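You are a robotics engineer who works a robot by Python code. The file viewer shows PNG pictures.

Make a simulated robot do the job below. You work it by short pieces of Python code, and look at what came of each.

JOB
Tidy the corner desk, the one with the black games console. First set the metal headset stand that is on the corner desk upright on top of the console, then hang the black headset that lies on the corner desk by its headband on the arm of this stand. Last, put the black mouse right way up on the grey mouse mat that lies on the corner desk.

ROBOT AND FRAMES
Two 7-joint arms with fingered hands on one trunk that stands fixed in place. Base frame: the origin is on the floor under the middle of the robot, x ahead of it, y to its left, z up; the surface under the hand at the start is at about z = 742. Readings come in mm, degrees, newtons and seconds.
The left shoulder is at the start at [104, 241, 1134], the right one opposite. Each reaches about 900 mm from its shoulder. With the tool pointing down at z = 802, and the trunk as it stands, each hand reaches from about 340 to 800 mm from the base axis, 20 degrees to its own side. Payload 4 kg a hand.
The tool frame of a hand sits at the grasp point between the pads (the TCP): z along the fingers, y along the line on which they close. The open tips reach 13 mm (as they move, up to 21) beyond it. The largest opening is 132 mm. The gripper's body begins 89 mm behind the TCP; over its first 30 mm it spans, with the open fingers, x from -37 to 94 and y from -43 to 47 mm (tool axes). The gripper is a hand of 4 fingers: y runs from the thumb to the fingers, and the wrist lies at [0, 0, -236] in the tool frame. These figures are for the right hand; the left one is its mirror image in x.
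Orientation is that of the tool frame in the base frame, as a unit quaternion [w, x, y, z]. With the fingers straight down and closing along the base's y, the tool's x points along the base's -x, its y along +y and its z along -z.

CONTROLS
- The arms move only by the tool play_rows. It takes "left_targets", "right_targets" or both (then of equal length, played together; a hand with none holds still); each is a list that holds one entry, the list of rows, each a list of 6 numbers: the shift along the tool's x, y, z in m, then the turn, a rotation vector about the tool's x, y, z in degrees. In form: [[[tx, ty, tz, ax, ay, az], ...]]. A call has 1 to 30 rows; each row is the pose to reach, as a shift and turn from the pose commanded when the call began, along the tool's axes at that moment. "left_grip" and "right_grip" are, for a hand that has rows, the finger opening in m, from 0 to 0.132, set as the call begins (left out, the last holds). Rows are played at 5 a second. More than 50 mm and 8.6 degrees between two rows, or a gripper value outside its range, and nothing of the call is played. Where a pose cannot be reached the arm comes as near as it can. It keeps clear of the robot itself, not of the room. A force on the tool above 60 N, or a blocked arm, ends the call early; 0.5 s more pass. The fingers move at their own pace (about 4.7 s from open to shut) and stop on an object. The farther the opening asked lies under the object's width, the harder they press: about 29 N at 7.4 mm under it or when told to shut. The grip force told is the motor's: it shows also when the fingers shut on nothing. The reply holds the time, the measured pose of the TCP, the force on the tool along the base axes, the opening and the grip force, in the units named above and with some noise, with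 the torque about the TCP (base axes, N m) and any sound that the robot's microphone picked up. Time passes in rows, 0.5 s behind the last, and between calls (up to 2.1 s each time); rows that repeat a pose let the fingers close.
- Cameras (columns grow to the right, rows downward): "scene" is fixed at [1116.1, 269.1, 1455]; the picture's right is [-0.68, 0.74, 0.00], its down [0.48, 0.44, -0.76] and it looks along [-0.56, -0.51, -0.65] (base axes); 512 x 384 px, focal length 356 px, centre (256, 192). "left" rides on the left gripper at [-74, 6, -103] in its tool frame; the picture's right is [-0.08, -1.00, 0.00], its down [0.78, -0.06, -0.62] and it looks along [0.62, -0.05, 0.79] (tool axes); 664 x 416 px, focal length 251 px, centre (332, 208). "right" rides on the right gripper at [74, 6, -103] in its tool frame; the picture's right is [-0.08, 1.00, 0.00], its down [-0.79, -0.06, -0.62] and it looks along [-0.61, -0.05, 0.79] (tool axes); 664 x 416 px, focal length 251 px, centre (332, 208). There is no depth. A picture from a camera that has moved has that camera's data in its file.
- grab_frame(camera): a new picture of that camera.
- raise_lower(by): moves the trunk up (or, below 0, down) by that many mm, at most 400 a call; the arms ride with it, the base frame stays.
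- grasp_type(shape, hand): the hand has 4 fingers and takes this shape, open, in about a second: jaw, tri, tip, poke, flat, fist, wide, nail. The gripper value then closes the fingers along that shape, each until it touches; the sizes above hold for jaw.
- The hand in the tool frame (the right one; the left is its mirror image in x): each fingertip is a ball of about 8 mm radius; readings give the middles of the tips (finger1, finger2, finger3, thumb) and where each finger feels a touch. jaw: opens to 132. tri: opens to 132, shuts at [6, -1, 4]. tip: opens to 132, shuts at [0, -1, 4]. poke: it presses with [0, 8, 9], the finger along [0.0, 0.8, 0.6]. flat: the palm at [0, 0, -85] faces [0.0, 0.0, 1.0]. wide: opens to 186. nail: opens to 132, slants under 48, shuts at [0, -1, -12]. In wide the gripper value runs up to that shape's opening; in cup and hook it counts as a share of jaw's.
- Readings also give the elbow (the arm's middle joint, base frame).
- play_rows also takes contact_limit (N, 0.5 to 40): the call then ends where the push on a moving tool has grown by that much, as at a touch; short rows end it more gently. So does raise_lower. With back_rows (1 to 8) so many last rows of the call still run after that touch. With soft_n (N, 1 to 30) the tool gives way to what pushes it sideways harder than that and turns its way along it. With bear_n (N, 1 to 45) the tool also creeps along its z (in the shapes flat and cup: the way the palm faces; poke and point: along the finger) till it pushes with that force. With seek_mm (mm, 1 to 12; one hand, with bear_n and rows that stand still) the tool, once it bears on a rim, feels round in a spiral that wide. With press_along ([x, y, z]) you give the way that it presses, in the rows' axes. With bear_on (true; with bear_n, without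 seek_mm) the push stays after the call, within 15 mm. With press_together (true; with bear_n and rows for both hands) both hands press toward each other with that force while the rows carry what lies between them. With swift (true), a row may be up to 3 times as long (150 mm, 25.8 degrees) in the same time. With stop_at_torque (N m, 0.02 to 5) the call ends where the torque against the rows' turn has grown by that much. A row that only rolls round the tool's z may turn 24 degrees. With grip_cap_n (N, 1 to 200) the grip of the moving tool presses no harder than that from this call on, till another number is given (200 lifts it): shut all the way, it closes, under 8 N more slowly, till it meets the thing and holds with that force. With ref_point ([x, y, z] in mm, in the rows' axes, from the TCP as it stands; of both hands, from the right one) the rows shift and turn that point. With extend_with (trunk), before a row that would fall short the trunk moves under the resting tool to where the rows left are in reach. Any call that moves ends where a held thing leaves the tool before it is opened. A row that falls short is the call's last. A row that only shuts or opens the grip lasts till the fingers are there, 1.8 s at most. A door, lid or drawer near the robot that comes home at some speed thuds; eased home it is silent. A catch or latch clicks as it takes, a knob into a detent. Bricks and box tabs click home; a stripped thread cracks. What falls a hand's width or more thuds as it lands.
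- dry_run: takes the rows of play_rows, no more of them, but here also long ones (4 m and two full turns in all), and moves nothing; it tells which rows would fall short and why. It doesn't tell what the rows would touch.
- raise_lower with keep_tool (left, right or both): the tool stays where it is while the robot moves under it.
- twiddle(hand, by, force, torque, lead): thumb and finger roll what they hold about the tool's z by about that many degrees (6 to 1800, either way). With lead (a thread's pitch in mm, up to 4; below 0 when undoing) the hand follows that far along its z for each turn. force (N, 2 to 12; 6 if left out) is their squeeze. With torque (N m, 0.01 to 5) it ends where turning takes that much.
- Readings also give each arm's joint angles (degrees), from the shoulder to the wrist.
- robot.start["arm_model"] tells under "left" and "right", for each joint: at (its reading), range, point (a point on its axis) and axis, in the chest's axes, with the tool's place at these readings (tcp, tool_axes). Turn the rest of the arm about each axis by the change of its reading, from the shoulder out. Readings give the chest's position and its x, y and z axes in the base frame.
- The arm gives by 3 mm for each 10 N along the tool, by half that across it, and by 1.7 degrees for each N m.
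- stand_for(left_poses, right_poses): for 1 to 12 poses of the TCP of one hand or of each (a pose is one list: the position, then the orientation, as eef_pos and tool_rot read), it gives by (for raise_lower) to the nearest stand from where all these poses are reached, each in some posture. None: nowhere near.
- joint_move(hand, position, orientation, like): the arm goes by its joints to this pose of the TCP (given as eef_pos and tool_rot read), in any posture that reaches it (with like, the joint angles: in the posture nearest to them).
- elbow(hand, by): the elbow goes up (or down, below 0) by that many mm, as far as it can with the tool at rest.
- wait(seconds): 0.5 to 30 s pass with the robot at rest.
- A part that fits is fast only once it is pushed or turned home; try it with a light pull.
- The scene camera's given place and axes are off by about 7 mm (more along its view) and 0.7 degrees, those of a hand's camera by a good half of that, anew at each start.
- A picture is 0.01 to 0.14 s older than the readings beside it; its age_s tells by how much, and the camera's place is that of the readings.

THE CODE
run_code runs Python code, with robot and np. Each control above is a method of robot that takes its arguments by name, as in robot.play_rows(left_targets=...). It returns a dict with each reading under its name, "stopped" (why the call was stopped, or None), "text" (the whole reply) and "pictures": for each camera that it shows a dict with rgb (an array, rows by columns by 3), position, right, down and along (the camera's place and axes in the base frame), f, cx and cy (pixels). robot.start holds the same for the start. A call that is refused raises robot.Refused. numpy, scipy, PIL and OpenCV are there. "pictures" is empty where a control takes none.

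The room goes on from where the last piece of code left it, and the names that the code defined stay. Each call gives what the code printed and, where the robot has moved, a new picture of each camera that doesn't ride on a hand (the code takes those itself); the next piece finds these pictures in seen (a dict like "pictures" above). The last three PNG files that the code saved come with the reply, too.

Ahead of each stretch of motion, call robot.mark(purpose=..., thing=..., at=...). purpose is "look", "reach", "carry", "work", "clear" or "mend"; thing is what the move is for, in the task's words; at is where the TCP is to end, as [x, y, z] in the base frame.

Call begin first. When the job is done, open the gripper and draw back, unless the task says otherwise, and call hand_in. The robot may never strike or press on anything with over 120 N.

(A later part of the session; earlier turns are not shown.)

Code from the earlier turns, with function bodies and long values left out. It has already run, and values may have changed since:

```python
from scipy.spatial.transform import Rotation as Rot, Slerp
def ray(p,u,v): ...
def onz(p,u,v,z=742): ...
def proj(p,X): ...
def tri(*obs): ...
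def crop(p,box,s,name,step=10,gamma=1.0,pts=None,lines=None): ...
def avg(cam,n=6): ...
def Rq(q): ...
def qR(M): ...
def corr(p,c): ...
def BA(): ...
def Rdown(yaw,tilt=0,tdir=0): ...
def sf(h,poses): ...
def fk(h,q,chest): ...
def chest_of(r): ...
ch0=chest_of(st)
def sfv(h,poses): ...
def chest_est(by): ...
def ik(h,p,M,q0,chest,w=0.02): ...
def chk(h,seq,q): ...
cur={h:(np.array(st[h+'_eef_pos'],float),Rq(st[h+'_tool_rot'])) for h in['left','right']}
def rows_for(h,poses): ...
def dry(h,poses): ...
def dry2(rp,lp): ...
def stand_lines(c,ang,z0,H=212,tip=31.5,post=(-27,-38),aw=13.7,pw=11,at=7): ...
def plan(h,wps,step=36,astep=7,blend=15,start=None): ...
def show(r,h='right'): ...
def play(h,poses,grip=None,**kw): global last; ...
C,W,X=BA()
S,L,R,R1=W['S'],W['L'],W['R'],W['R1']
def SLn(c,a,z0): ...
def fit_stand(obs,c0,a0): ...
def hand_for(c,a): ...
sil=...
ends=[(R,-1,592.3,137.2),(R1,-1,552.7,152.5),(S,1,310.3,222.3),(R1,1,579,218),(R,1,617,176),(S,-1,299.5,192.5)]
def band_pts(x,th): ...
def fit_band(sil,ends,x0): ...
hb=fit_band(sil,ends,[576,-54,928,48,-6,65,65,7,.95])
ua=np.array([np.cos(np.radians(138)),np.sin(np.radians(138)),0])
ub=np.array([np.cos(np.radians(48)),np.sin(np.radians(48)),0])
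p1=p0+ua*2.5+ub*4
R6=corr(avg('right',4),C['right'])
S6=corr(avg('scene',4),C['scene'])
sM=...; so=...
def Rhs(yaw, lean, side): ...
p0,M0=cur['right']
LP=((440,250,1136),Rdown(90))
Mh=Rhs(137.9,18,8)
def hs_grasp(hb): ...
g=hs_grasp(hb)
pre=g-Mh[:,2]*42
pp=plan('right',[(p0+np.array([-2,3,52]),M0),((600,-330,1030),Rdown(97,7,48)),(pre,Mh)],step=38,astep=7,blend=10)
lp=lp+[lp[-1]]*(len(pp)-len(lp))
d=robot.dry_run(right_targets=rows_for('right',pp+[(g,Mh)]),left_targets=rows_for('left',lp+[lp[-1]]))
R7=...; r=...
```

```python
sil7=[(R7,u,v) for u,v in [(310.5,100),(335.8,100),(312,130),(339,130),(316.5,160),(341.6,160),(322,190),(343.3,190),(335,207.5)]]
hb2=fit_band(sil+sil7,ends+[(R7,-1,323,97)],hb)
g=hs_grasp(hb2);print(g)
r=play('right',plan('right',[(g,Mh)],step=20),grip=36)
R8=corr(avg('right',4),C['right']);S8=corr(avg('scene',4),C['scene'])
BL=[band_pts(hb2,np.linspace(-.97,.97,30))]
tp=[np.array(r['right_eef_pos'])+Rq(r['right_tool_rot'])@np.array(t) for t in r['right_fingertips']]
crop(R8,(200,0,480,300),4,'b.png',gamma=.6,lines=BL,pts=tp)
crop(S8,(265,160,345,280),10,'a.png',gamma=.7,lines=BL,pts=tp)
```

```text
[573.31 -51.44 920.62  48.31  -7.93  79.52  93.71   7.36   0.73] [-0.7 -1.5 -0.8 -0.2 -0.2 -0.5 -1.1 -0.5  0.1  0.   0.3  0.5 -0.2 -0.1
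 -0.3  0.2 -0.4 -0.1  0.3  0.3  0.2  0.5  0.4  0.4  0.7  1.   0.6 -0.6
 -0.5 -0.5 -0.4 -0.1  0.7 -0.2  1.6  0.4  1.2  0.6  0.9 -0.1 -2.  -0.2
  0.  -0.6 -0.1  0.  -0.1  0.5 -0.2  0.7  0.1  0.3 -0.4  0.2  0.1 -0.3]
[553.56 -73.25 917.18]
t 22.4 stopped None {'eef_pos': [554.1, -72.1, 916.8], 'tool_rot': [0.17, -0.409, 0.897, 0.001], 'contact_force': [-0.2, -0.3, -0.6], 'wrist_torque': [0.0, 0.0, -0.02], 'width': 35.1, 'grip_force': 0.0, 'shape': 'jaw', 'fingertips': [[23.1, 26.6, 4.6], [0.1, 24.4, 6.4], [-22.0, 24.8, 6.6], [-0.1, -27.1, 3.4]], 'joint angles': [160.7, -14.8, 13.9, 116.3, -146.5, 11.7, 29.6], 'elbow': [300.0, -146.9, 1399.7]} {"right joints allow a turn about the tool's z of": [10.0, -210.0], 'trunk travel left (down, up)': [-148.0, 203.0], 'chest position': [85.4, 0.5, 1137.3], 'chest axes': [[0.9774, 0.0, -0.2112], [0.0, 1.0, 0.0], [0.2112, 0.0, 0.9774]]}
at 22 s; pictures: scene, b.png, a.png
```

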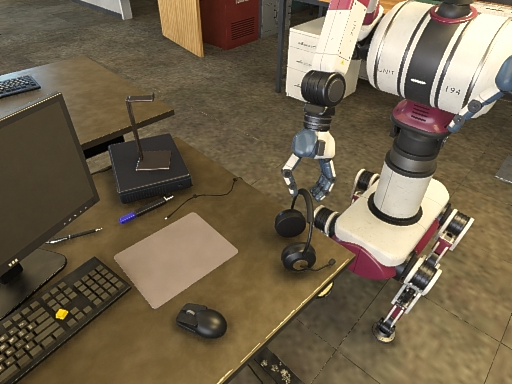

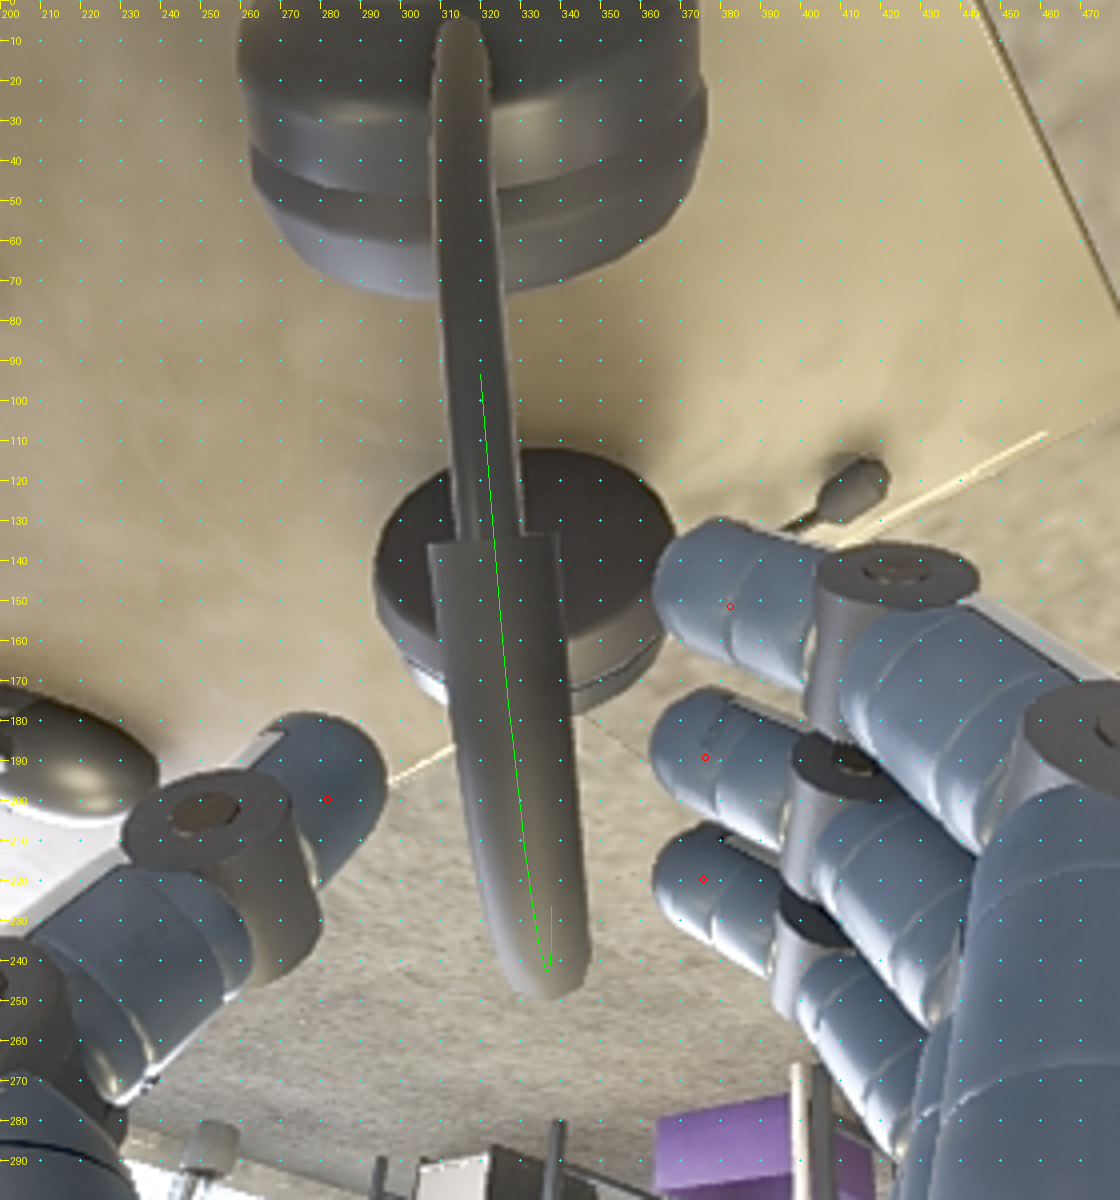

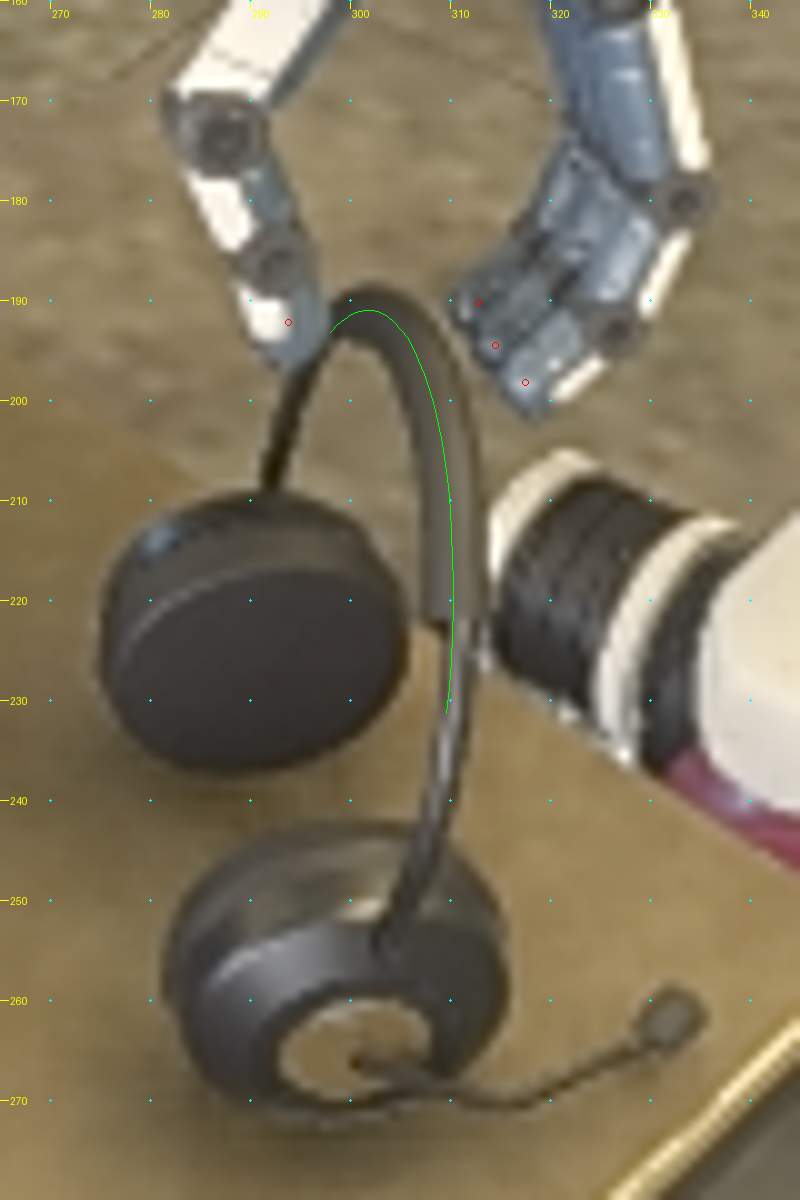

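```python
pT,MT=np.array(r['right_eef_pos']),Rq(r['right_tool_rot'])
for h_ in(hb,hb2):
    Bt=(band_pts(h_,np.linspace(-1.2,.5,200))-pT)@MT
    print([(x,np.interp(-x,-Bt[:,0],Bt[:,1]).round(1),np.interp(-x,-Bt[:,0],Bt[:,2]).round(1)) for x in(23,19,0,-4,-23,-27)])
e,_=tri((R8,323.2,134.8),(R7,323,95.5),(R1,552.7,152.5),(R,592.3,137.2));print(e,_,(e-pT)@MT)
```

```text
[(23, np.float64(-0.6), np.float64(9.4)), (19, np.float64(-0.6), np.float64(7.6)), (0, np.float64(-0.5), np.float64(3.0)), (-4, np.float64(-0.5), np.float64(2.7)), (-23, np.float64(-0.5), np.float64(4.7)), (-27, np.float64(-0.4), np.float64(5.7))]
[(23, np.float64(-1.3), np.float64(8.2)), (19, np.float64(-1.3), np.float64(6.6)), (0, np.float64(-1.1), np.float64(2.2)), (-4, np.float64(-1.1), np.float64(1.9)), (-23, np.float64(-0.9), np.float64(3.7)), (-27, np.float64(-0.9), np.float64(4.8))]
[538.7 -95.1 899.5] [0.9, 0.4, 1.0, 0.4] [31.5  -1.64  8.38]
at 22 s; pictures: none, as the robot has not moved
```

```python
g2=g+Mh@np.array([-3,0,-0.3])
r=play('right',[(g2,Mh)]*6,grip=0,grip_cap_n=15)
R9=corr(avg('right',4),C['right']);S9=corr(avg('scene',4),C['scene'])
crop(R9,(200,0,480,300),4,'b.png',gamma=.6,lines=BL)
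crop(S9,(265,160,345,280),10,'a.png',gamma=.7,lines=BL)
```

```text
t 24.1 stopped None {'eef_pos': [555.3, -68.9, 918.0], 'tool_rot': [0.17, -0.409, 0.897, 0.001], 'contact_force': [0.4, 0.0, 0.5], 'mean force': [-0.04, 0.21, 0.38], 'wrist_torque': [0.01, 0.01, 0.06], 'width': 13.2, 'grip_force': 14.9, 'shape': 'jaw', 'fingertips': [[23.1, 11.4, 5.6], [-0.4, 10.3, 5.3], [-22.4, 12.2, 5.3], [-0.2, -17.8, 2.7]], 'touch': [[22.7, 5.0, 5.6], [-0.2, 5.1, 5.5], [-23.0, 5.3, 4.4], [0.0, -10.9, 2.3]], 'joint angles': [160.8, -15.4, 13.9, 115.8, -146.3, 12.2, 29.9], 'elbow': [297.3, -142.1, 1398.1]} {"right joints allow a turn about the tool's z of": [0.0, -210.0], 'trunk travel left (down, up)': [-148.0, 203.0], 'chest position': [85.5, 0.5, 1137.3], 'chest axes': [[0.9774, 0.0, -0.2113], [0.0, 1.0, 0.0], [0.2113, 0.0, 0.9774]]}
at 24 s; pictures: scene, b.png, a.png
```

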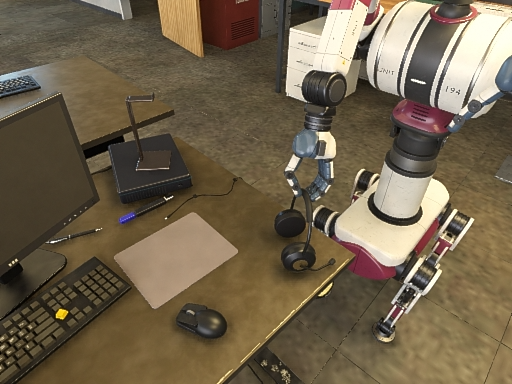

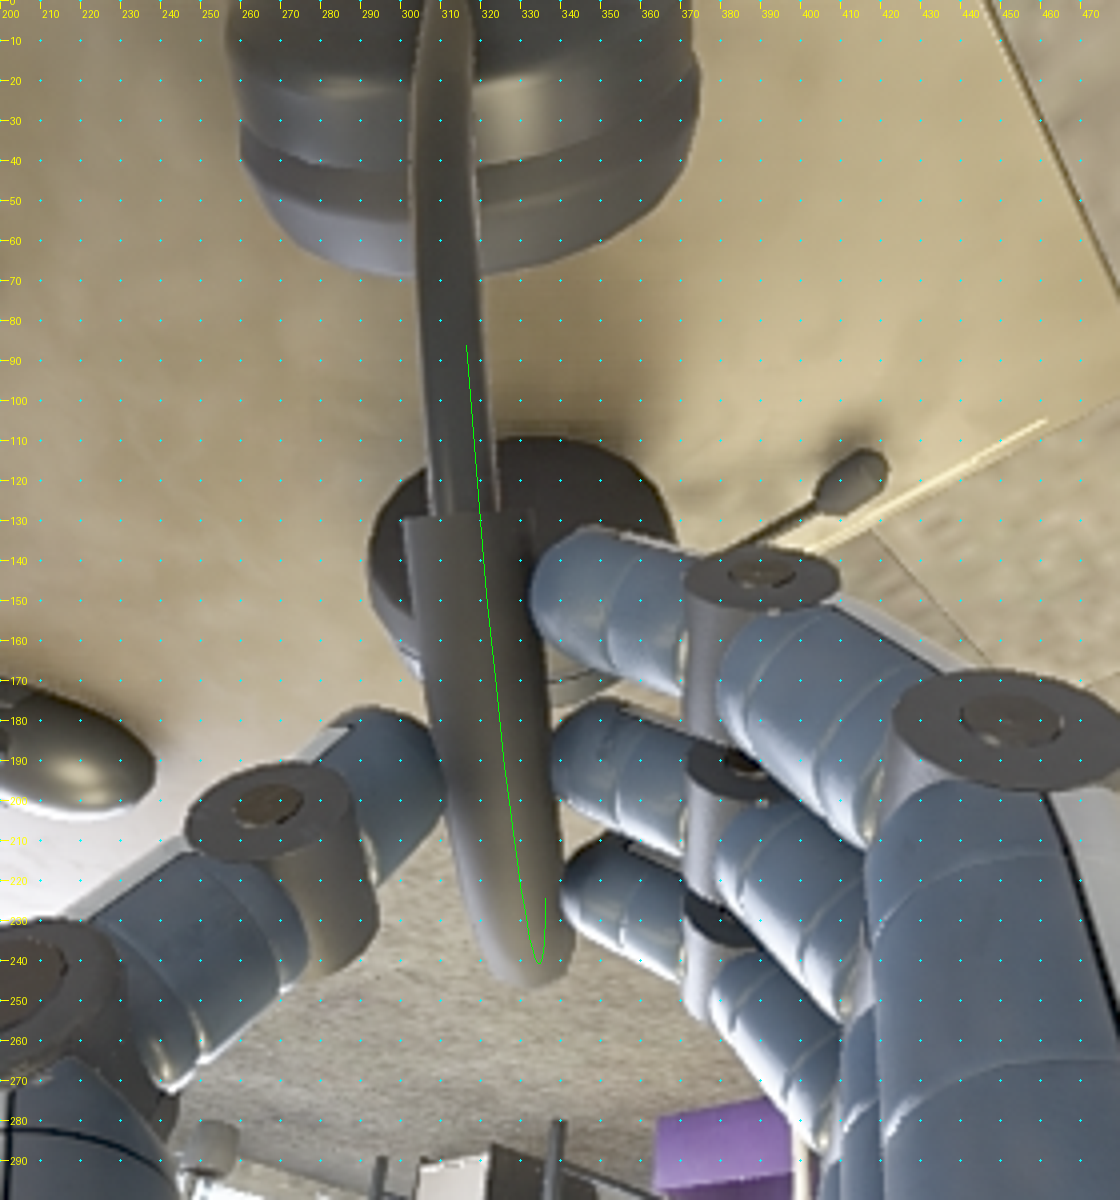

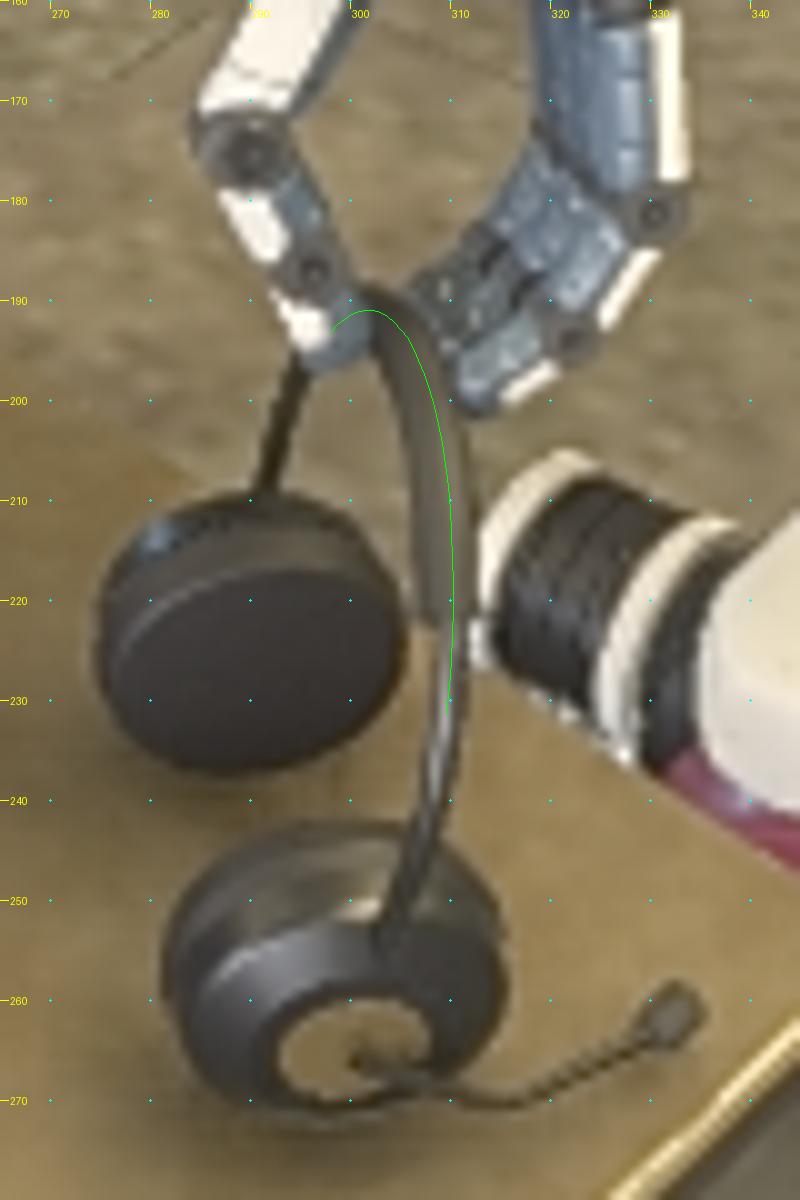

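```python
pT,MT=np.array(r['right_eef_pos']),Rq(r['right_tool_rot'])
T0=(hb[:3]+hb2[:3])/2-ua*1.7;MH0=Rot.from_euler('ZX',[48.1,-7.5],degrees=True).as_matrix()
T_t,MH_t=MT.T@(T0-pT),MT.T@MH0;print(T_t)
def hand_hs(T,yaw=48,side=0):
    M=Rot.from_euler('ZX',[yaw,-side],degrees=True).as_matrix()@MH_t.T;return np.array(T,float)-M@T_t,M
A0=np.array([636.5,-584.,1011])
way=[hand_hs((584,-66,952),48,3),hand_hs((600,-200,1005)),hand_hs((598,-350,1034)),hand_hs(A0+ua*70+[0,0,29]),hand_hs(A0+[0,0,29]),hand_hs(A0+[0,0,8])]
d=dry('right',way)
robot.mark(purpose='carry',thing='black headset',at=way[-1][0].round(0).tolist())
if d['text'].startswith('every'):
    r=play('right',plan('right',way[:1],step=16))
    R10=corr(avg('right',4),C['right']);S10=corr(avg('scene',4),C['scene'])
    def band_now(r):
        pT,MT=np.array(r['right_eef_pos']),Rq(r['right_tool_rot']);th=np.linspace(-1.75,1.75,50)
        return [pT+MT@T_t+np.c_[79.5*np.sin(th),0*th,93.7*(np.cos(th)-1)]@(MT@MH_t).T]
    crop(R10,(200,0,480,300),4,'b.png',gamma=.6,lines=band_now(r))
    crop(S10,(100,80,360,285),5,'a.png',gamma=.7,lines=band_now(r)+SLn((636.6,-583),137.9,797))
```

```text
[-24.99  -3.42   6.28]
every row is in reach
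right fingertips at the last pose, as now bent (base frame): [[596.0, -608.0, 1005.0], [610.0, -592.0, 1012.0], [624.0, -575.0, 1020.0], [631.0, -612.0, 1015.0]]
t 25.5 stopped None {'eef_pos': [565.2, -80.5, 950.2], 'tool_rot': [0.156, -0.404, 0.9, 0.038], 'contact_force': [0.2, 0.1, -3.7], 'wrist_torque': [-0.07, 0.03, 0.01], 'width': 12.5, 'grip_force': 15.3, 'shape': 'jaw', 'fingertips': [[23.1, 11.4, 5.6], [-0.4, 10.3, 5.3], [-23.7, 11.0, 5.4], [-0.2, -17.8, 2.7]], 'touch': [[23.2, 5.6, 4.7], [-0.1, 5.4, 5.5], [-22.6, 5.1, 5.7], [-0.3, -11.3, 2.9]], 'joint angles': [162.8, -11.6, 11.2, 112.2, -149.5, 22.2, 30.9], 'elbow': [292.9, -164.9, 1411.1]} {"right joints allow a turn about the tool's z of": [20.0, -210.0], 'trunk travel left (down, up)': [-148.0, 203.0], 'chest position': [85.7, 0.3, 1137.2], 'chest axes': [[0.9773, 0.0, -0.2117], [0.0, 1.0, 0.0002], [0.2117, -0.0002, 0.9773]]}
at 25 s; pictures: scene, b.png, a.png
```

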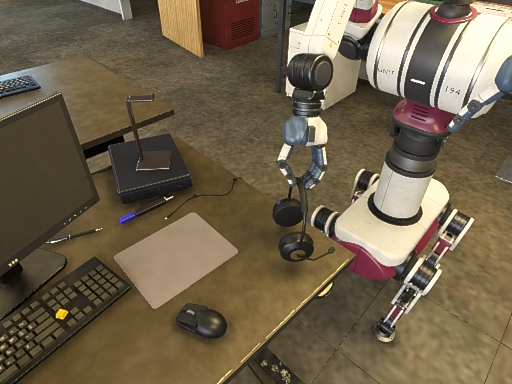

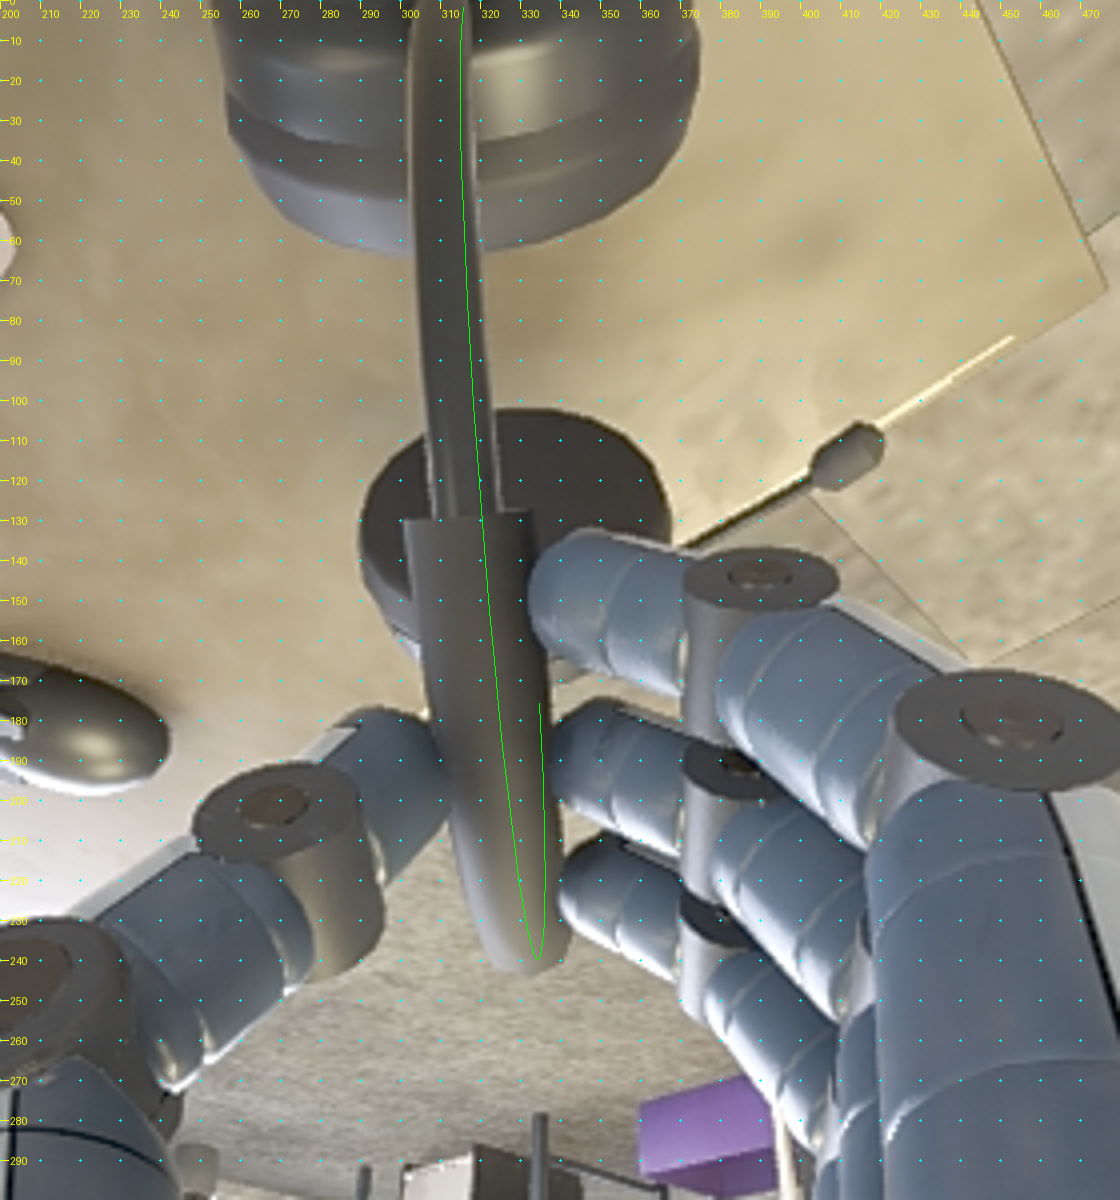

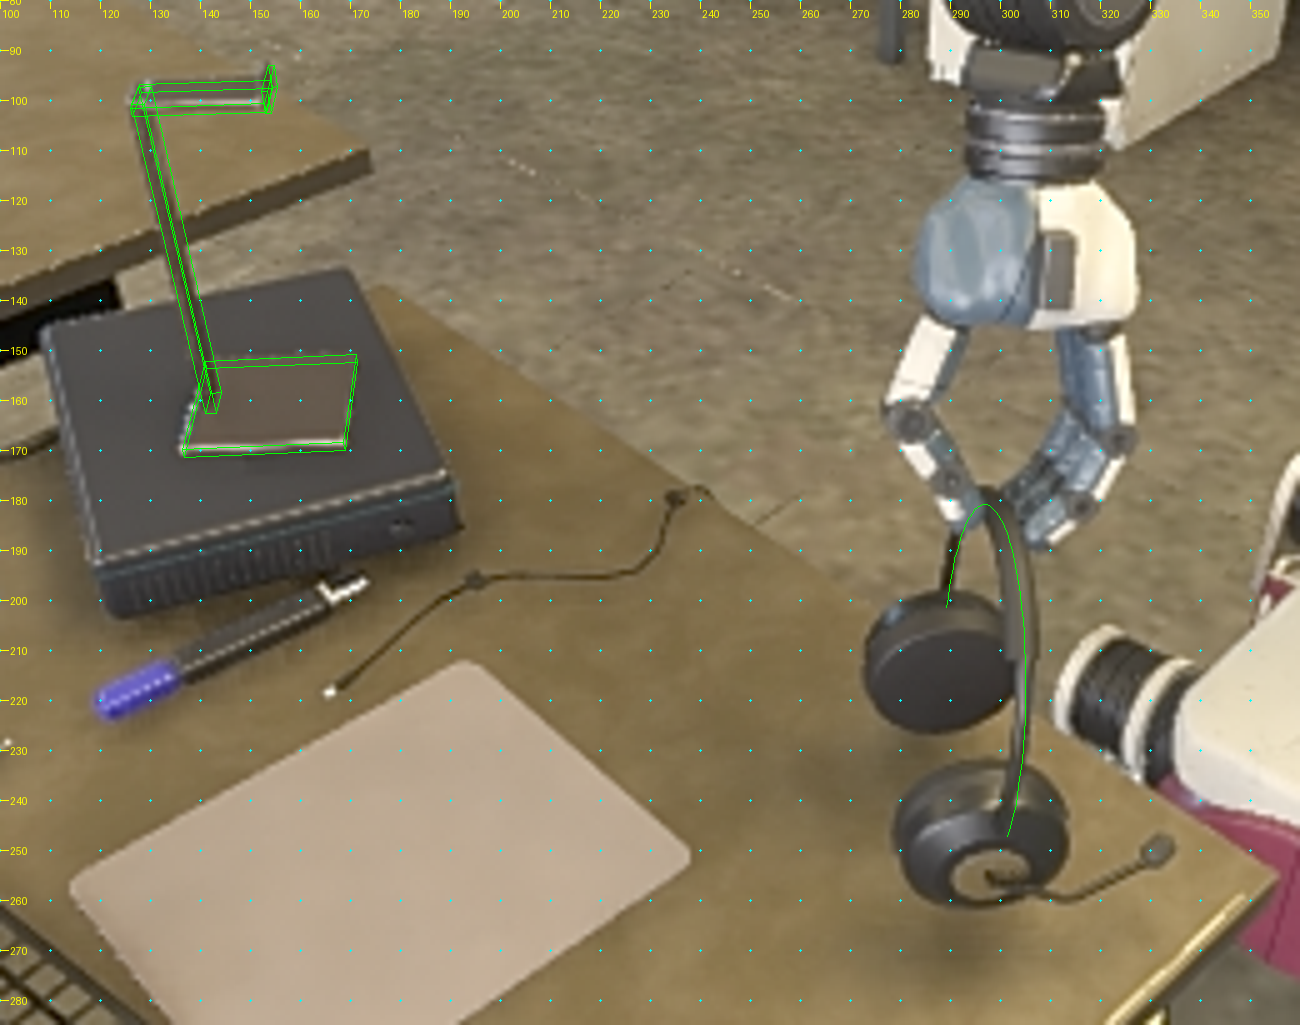

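```python
way[3]=hand_hs(A0+ua*70+[0,0,32])
pp=plan('right',way[1:4],step=28,blend=25);print(len(pp))
d=dry('right',pp)
if d['text'].startswith('every'):
    r=play('right',pp,grip_cap_n=20)
    R11=corr(avg('right',4),C['right']);S11=corr(avg('scene',6),C['scene'])
    SLc=SLn((636.8,-584),137.9,798)
    crop(R11,(120,0,480,300),3.6,'b.png',gamma=.6,lines=band_now(r)+SLc)
    crop(S11,(110,55,230,210),7.5,'a.png',gamma=.6,lines=band_now(r)+SLc)
```

```text
20
every row is in reach
right fingertips at the last pose, as now bent (base frame): [[543.0, -561.0, 1029.0], [558.0, -545.0, 1037.0], [573.0, -528.0, 1044.0], [579.0, -565.0, 1039.0]]
t 29.9 stopped None {'eef_pos': [566.0, -551.8, 1041.1], 'tool_rot': [0.143, -0.4, 0.903, 0.061], 'contact_force': [-0.3, -0.6, -2.8], 'wrist_torque': [-0.03, 0.05, 0.03], 'width': 12.1, 'grip_force': 20.0, 'shape': 'jaw', 'fingertips': [[23.1, 11.4, 5.6], [-0.4, 10.3, 5.3], [-22.8, 9.8, 5.3], [-0.2, -17.8, 2.7]], 'touch': [[23.0, 4.6, 4.8], [0.3, 5.7, 4.9], [-23.0, 5.3, 5.1], [-0.1, -10.6, 3.4]], 'joint angles': [149.6, 16.3, -48.7, 73.5, -138.2, 73.0, -20.2], 'elbow': [337.7, -359.4, 1357.2]} {"right joints allow a turn about the tool's z of": [200.0, -160.0], 'trunk travel left (down, up)': [-148.0, 203.0], 'chest position': [83.5, -0.5, 1137.8], 'chest axes': [[0.978, 0.0, -0.2087], [0.0, 1.0, 0.0001], [0.2087, -0.0001, 0.978]]}
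at 30 s; pictures: scene, b.png, a.png
```

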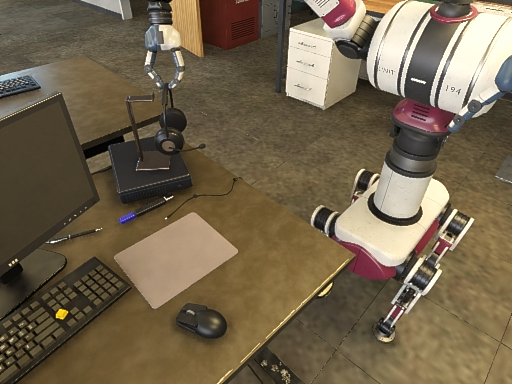

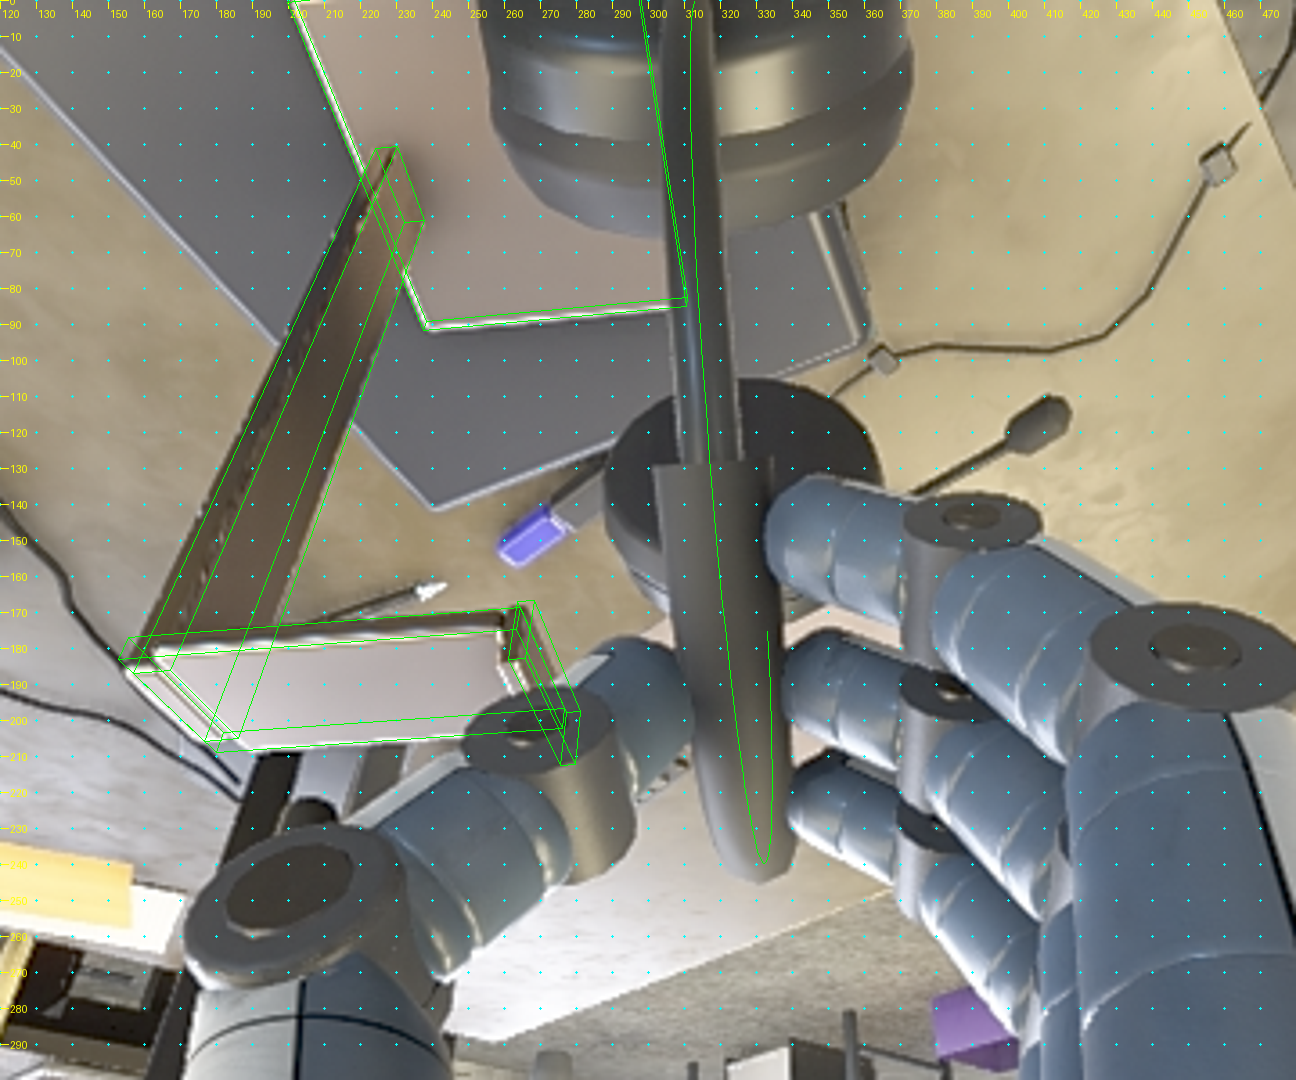

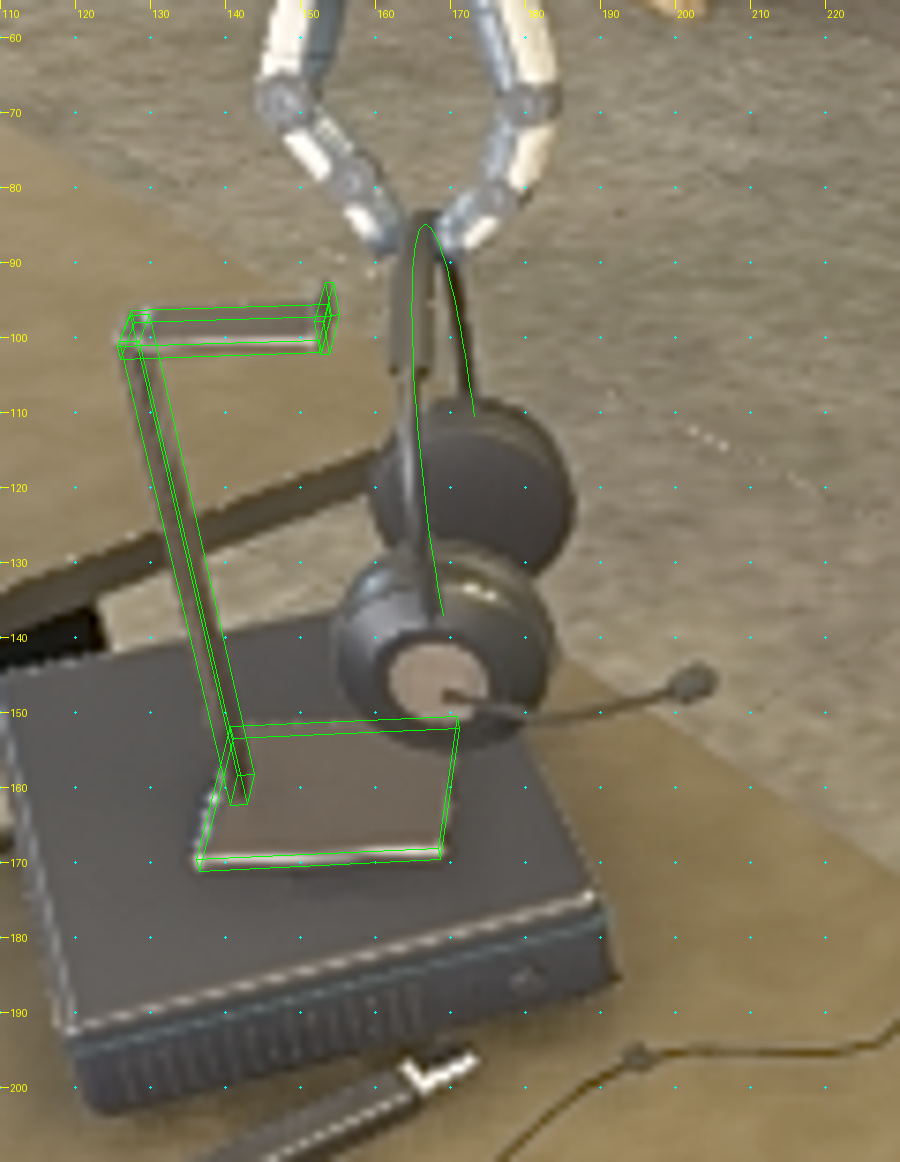

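```python
A1=np.array([636.8,-584,1011.])-ua*5
pp=plan('right',[hand_hs(A1+ua*2+[0,0,31]),hand_hs(A1+[0,0,14])],step=17,blend=5);print([p.round(0).tolist() for p,M in pp])
d=dry('right',pp)
if d['text'].startswith('every'):
    r=play('right',pp)
    R12=corr(avg('right',4),C['right']);S12=corr(avg('scene',6),C['scene'])
    crop(R12,(170,0,480,300),3.6,'b.png',gamma=.6)
    crop(S12,(100,55,220,210),7.5,'a.png',gamma=.6)
```

```text
[[568.0, -557.0, 1041.0], [577.0, -565.0, 1041.0], [589.0, -575.0, 1041.0], [601.0, -587.0, 1041.0], [613.0, -597.0, 1040.0], [620.0, -603.0, 1034.0], [620.0, -604.0, 1026.0], [621.0, -604.0, 1023.0]]
every row is in reach
right fingertips at the last pose, as now bent (base frame): [[600.0, -611.0, 1011.0], [614.0, -595.0, 1019.0], [630.0, -579.0, 1026.0], [635.0, -615.0, 1021.0]]
t 31.7 stopped None {'eef_pos': [621.1, -603.1, 1027.9], 'tool_rot': [0.144, -0.4, 0.903, 0.061], 'contact_force': [-1.2, -1.1, 2.7], 'wrist_torque': [-0.05, -0.02, -0.02], 'width': 12.2, 'grip_force': 19.7, 'shape': 'jaw', 'fingertips': [[23.1, 11.4, 5.6], [-0.4, 10.3, 5.3], [-22.8, 9.8, 5.3], [-0.2, -17.8, 2.7]], 'touch': [[22.9, 5.0, 4.6], [-0.2, 6.0, 7.0], [-22.6, 5.4, 5.5], [-1.0, -12.7, 5.6]], 'joint angles': [134.9, 27.2, -45.8, 43.1, -136.3, 83.2, -11.6], 'elbow': [360.4, -417.8, 1278.6]} {"right joints allow a turn about the tool's z of": [190.0, -170.0], 'trunk travel left (down, up)': [-148.0, 203.0], 'chest position': [83.7, -0.2, 1139.6], 'chest axes': [[0.9783, -0.0001, -0.2074], [0.0, 1.0, -0.0002], [0.2074, 0.0001, 0.9783]]}
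at 32 s; pictures: scene, b.png, a.png
```

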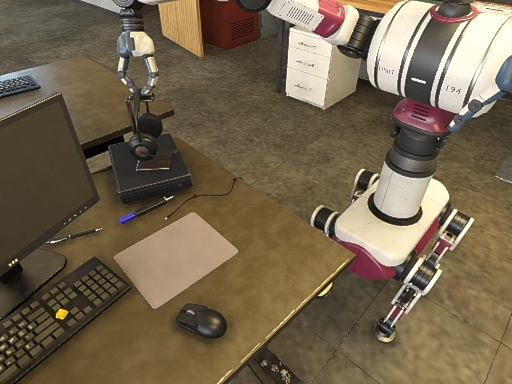

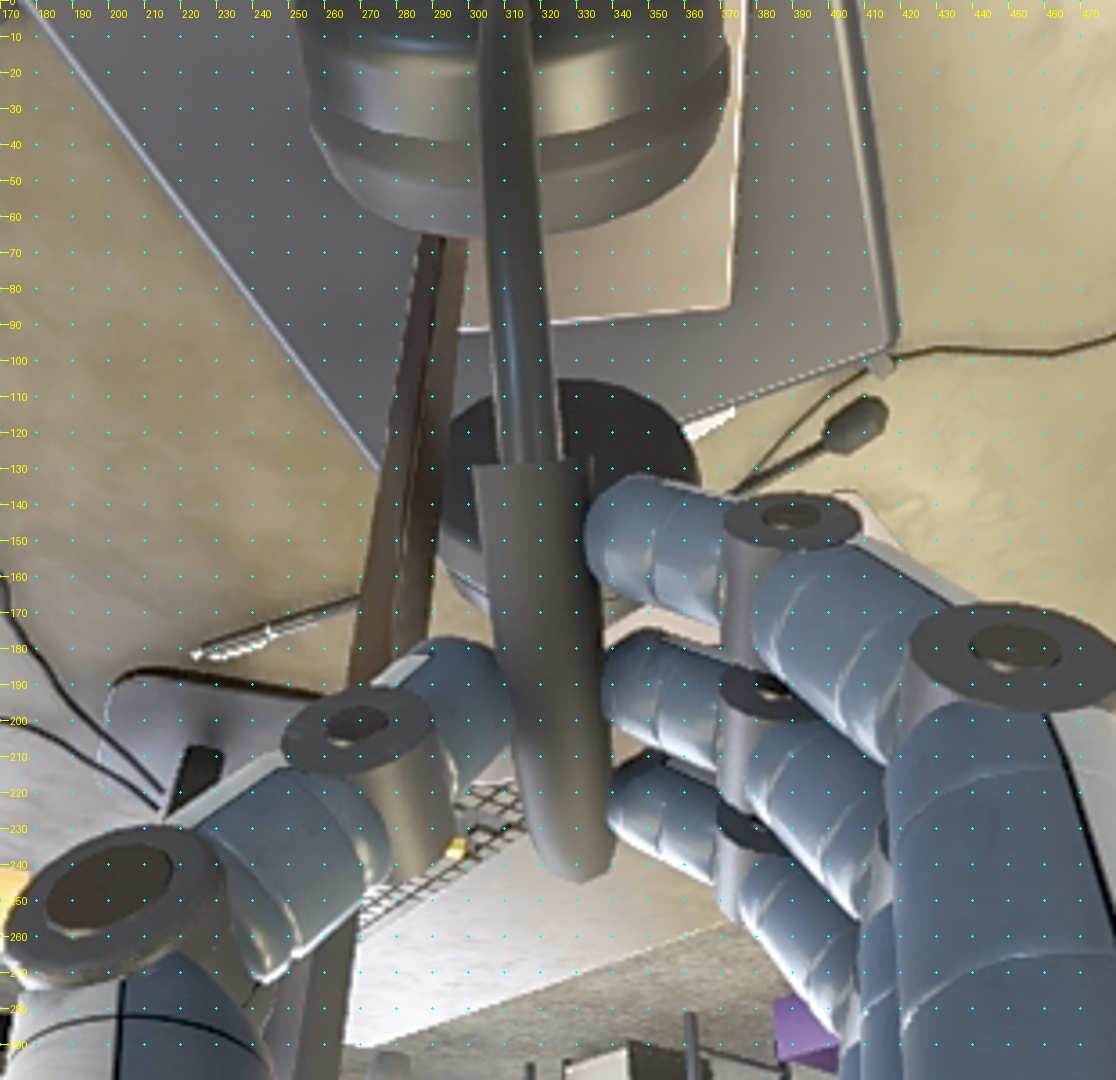

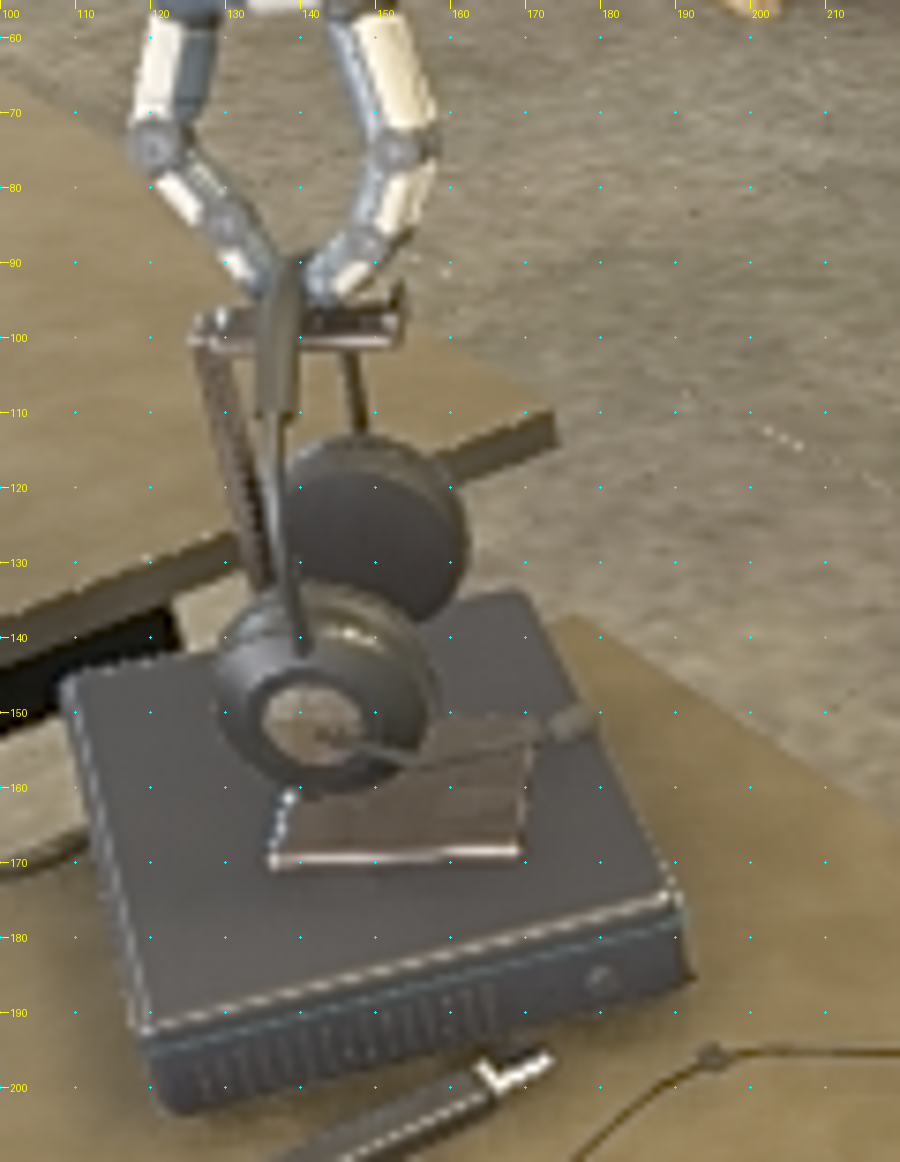

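```python
rr=robot.grab_frame(camera='right');print(rr['text'])
r=robot.wait(seconds=0.5);show(r)
R12=corr(avg('right',6),C['right']);S12=corr(avg('scene',10),C['scene'])
crop(R12,(240,120,420,280),6,'b.png',gamma=.6,lines=band_now(r)+SLc)
crop(S12,(118,75,168,125),18,'a.png',gamma=.6,step=5)
crop(S12,(118,75,168,125),18,'c.png',gamma=.6,lines=band_now(r)+SLc,step=5,pts=[np.array(r['right_eef_pos'])+Rq(r['right_tool_rot'])@np.array(t) for t in r['right_fingertips']])
```

```text
taken
t 32.2 stopped None {'eef_pos': [621.1, -603.1, 1027.9], 'tool_rot': [0.144, -0.4, 0.903, 0.06], 'contact_force': [-2.5, -1.3, 4.1], 'mean force': [-1.83, -0.88, 4.11], 'wrist_torque': [-0.05, 0.04, 0.0], 'width': 12.2, 'grip_force': 20.3, 'shape': 'jaw', 'fingertips': [[23.1, 11.4, 5.6], [-0.4, 10.3, 5.3], [-22.8, 9.8, 5.3], [-0.2, -17.8, 2.7]], 'touch': [[22.9, 4.4, 5.0], [-0.3, 5.7, 7.3], [-22.7, 5.3, 5.3], [-1.4, -13.7, 4.4]], 'joint angles': [135.0, 27.2, -45.8, 43.2, -136.3, 83.1, -11.6], 'elbow': [360.6, -416.0, 1278.4]} {'trunk travel left (down, up)': [-148.0, 203.0], 'chest position': [83.9, -0.1, 1139.4], 'chest axes': [[0.9781, 0.0, -0.2079], [0.0, 1.0, -0.0002], [0.2079, 0.0002, 0.9781]]}
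at 32 s; pictures: scene, b.png, a.png, c.png
```

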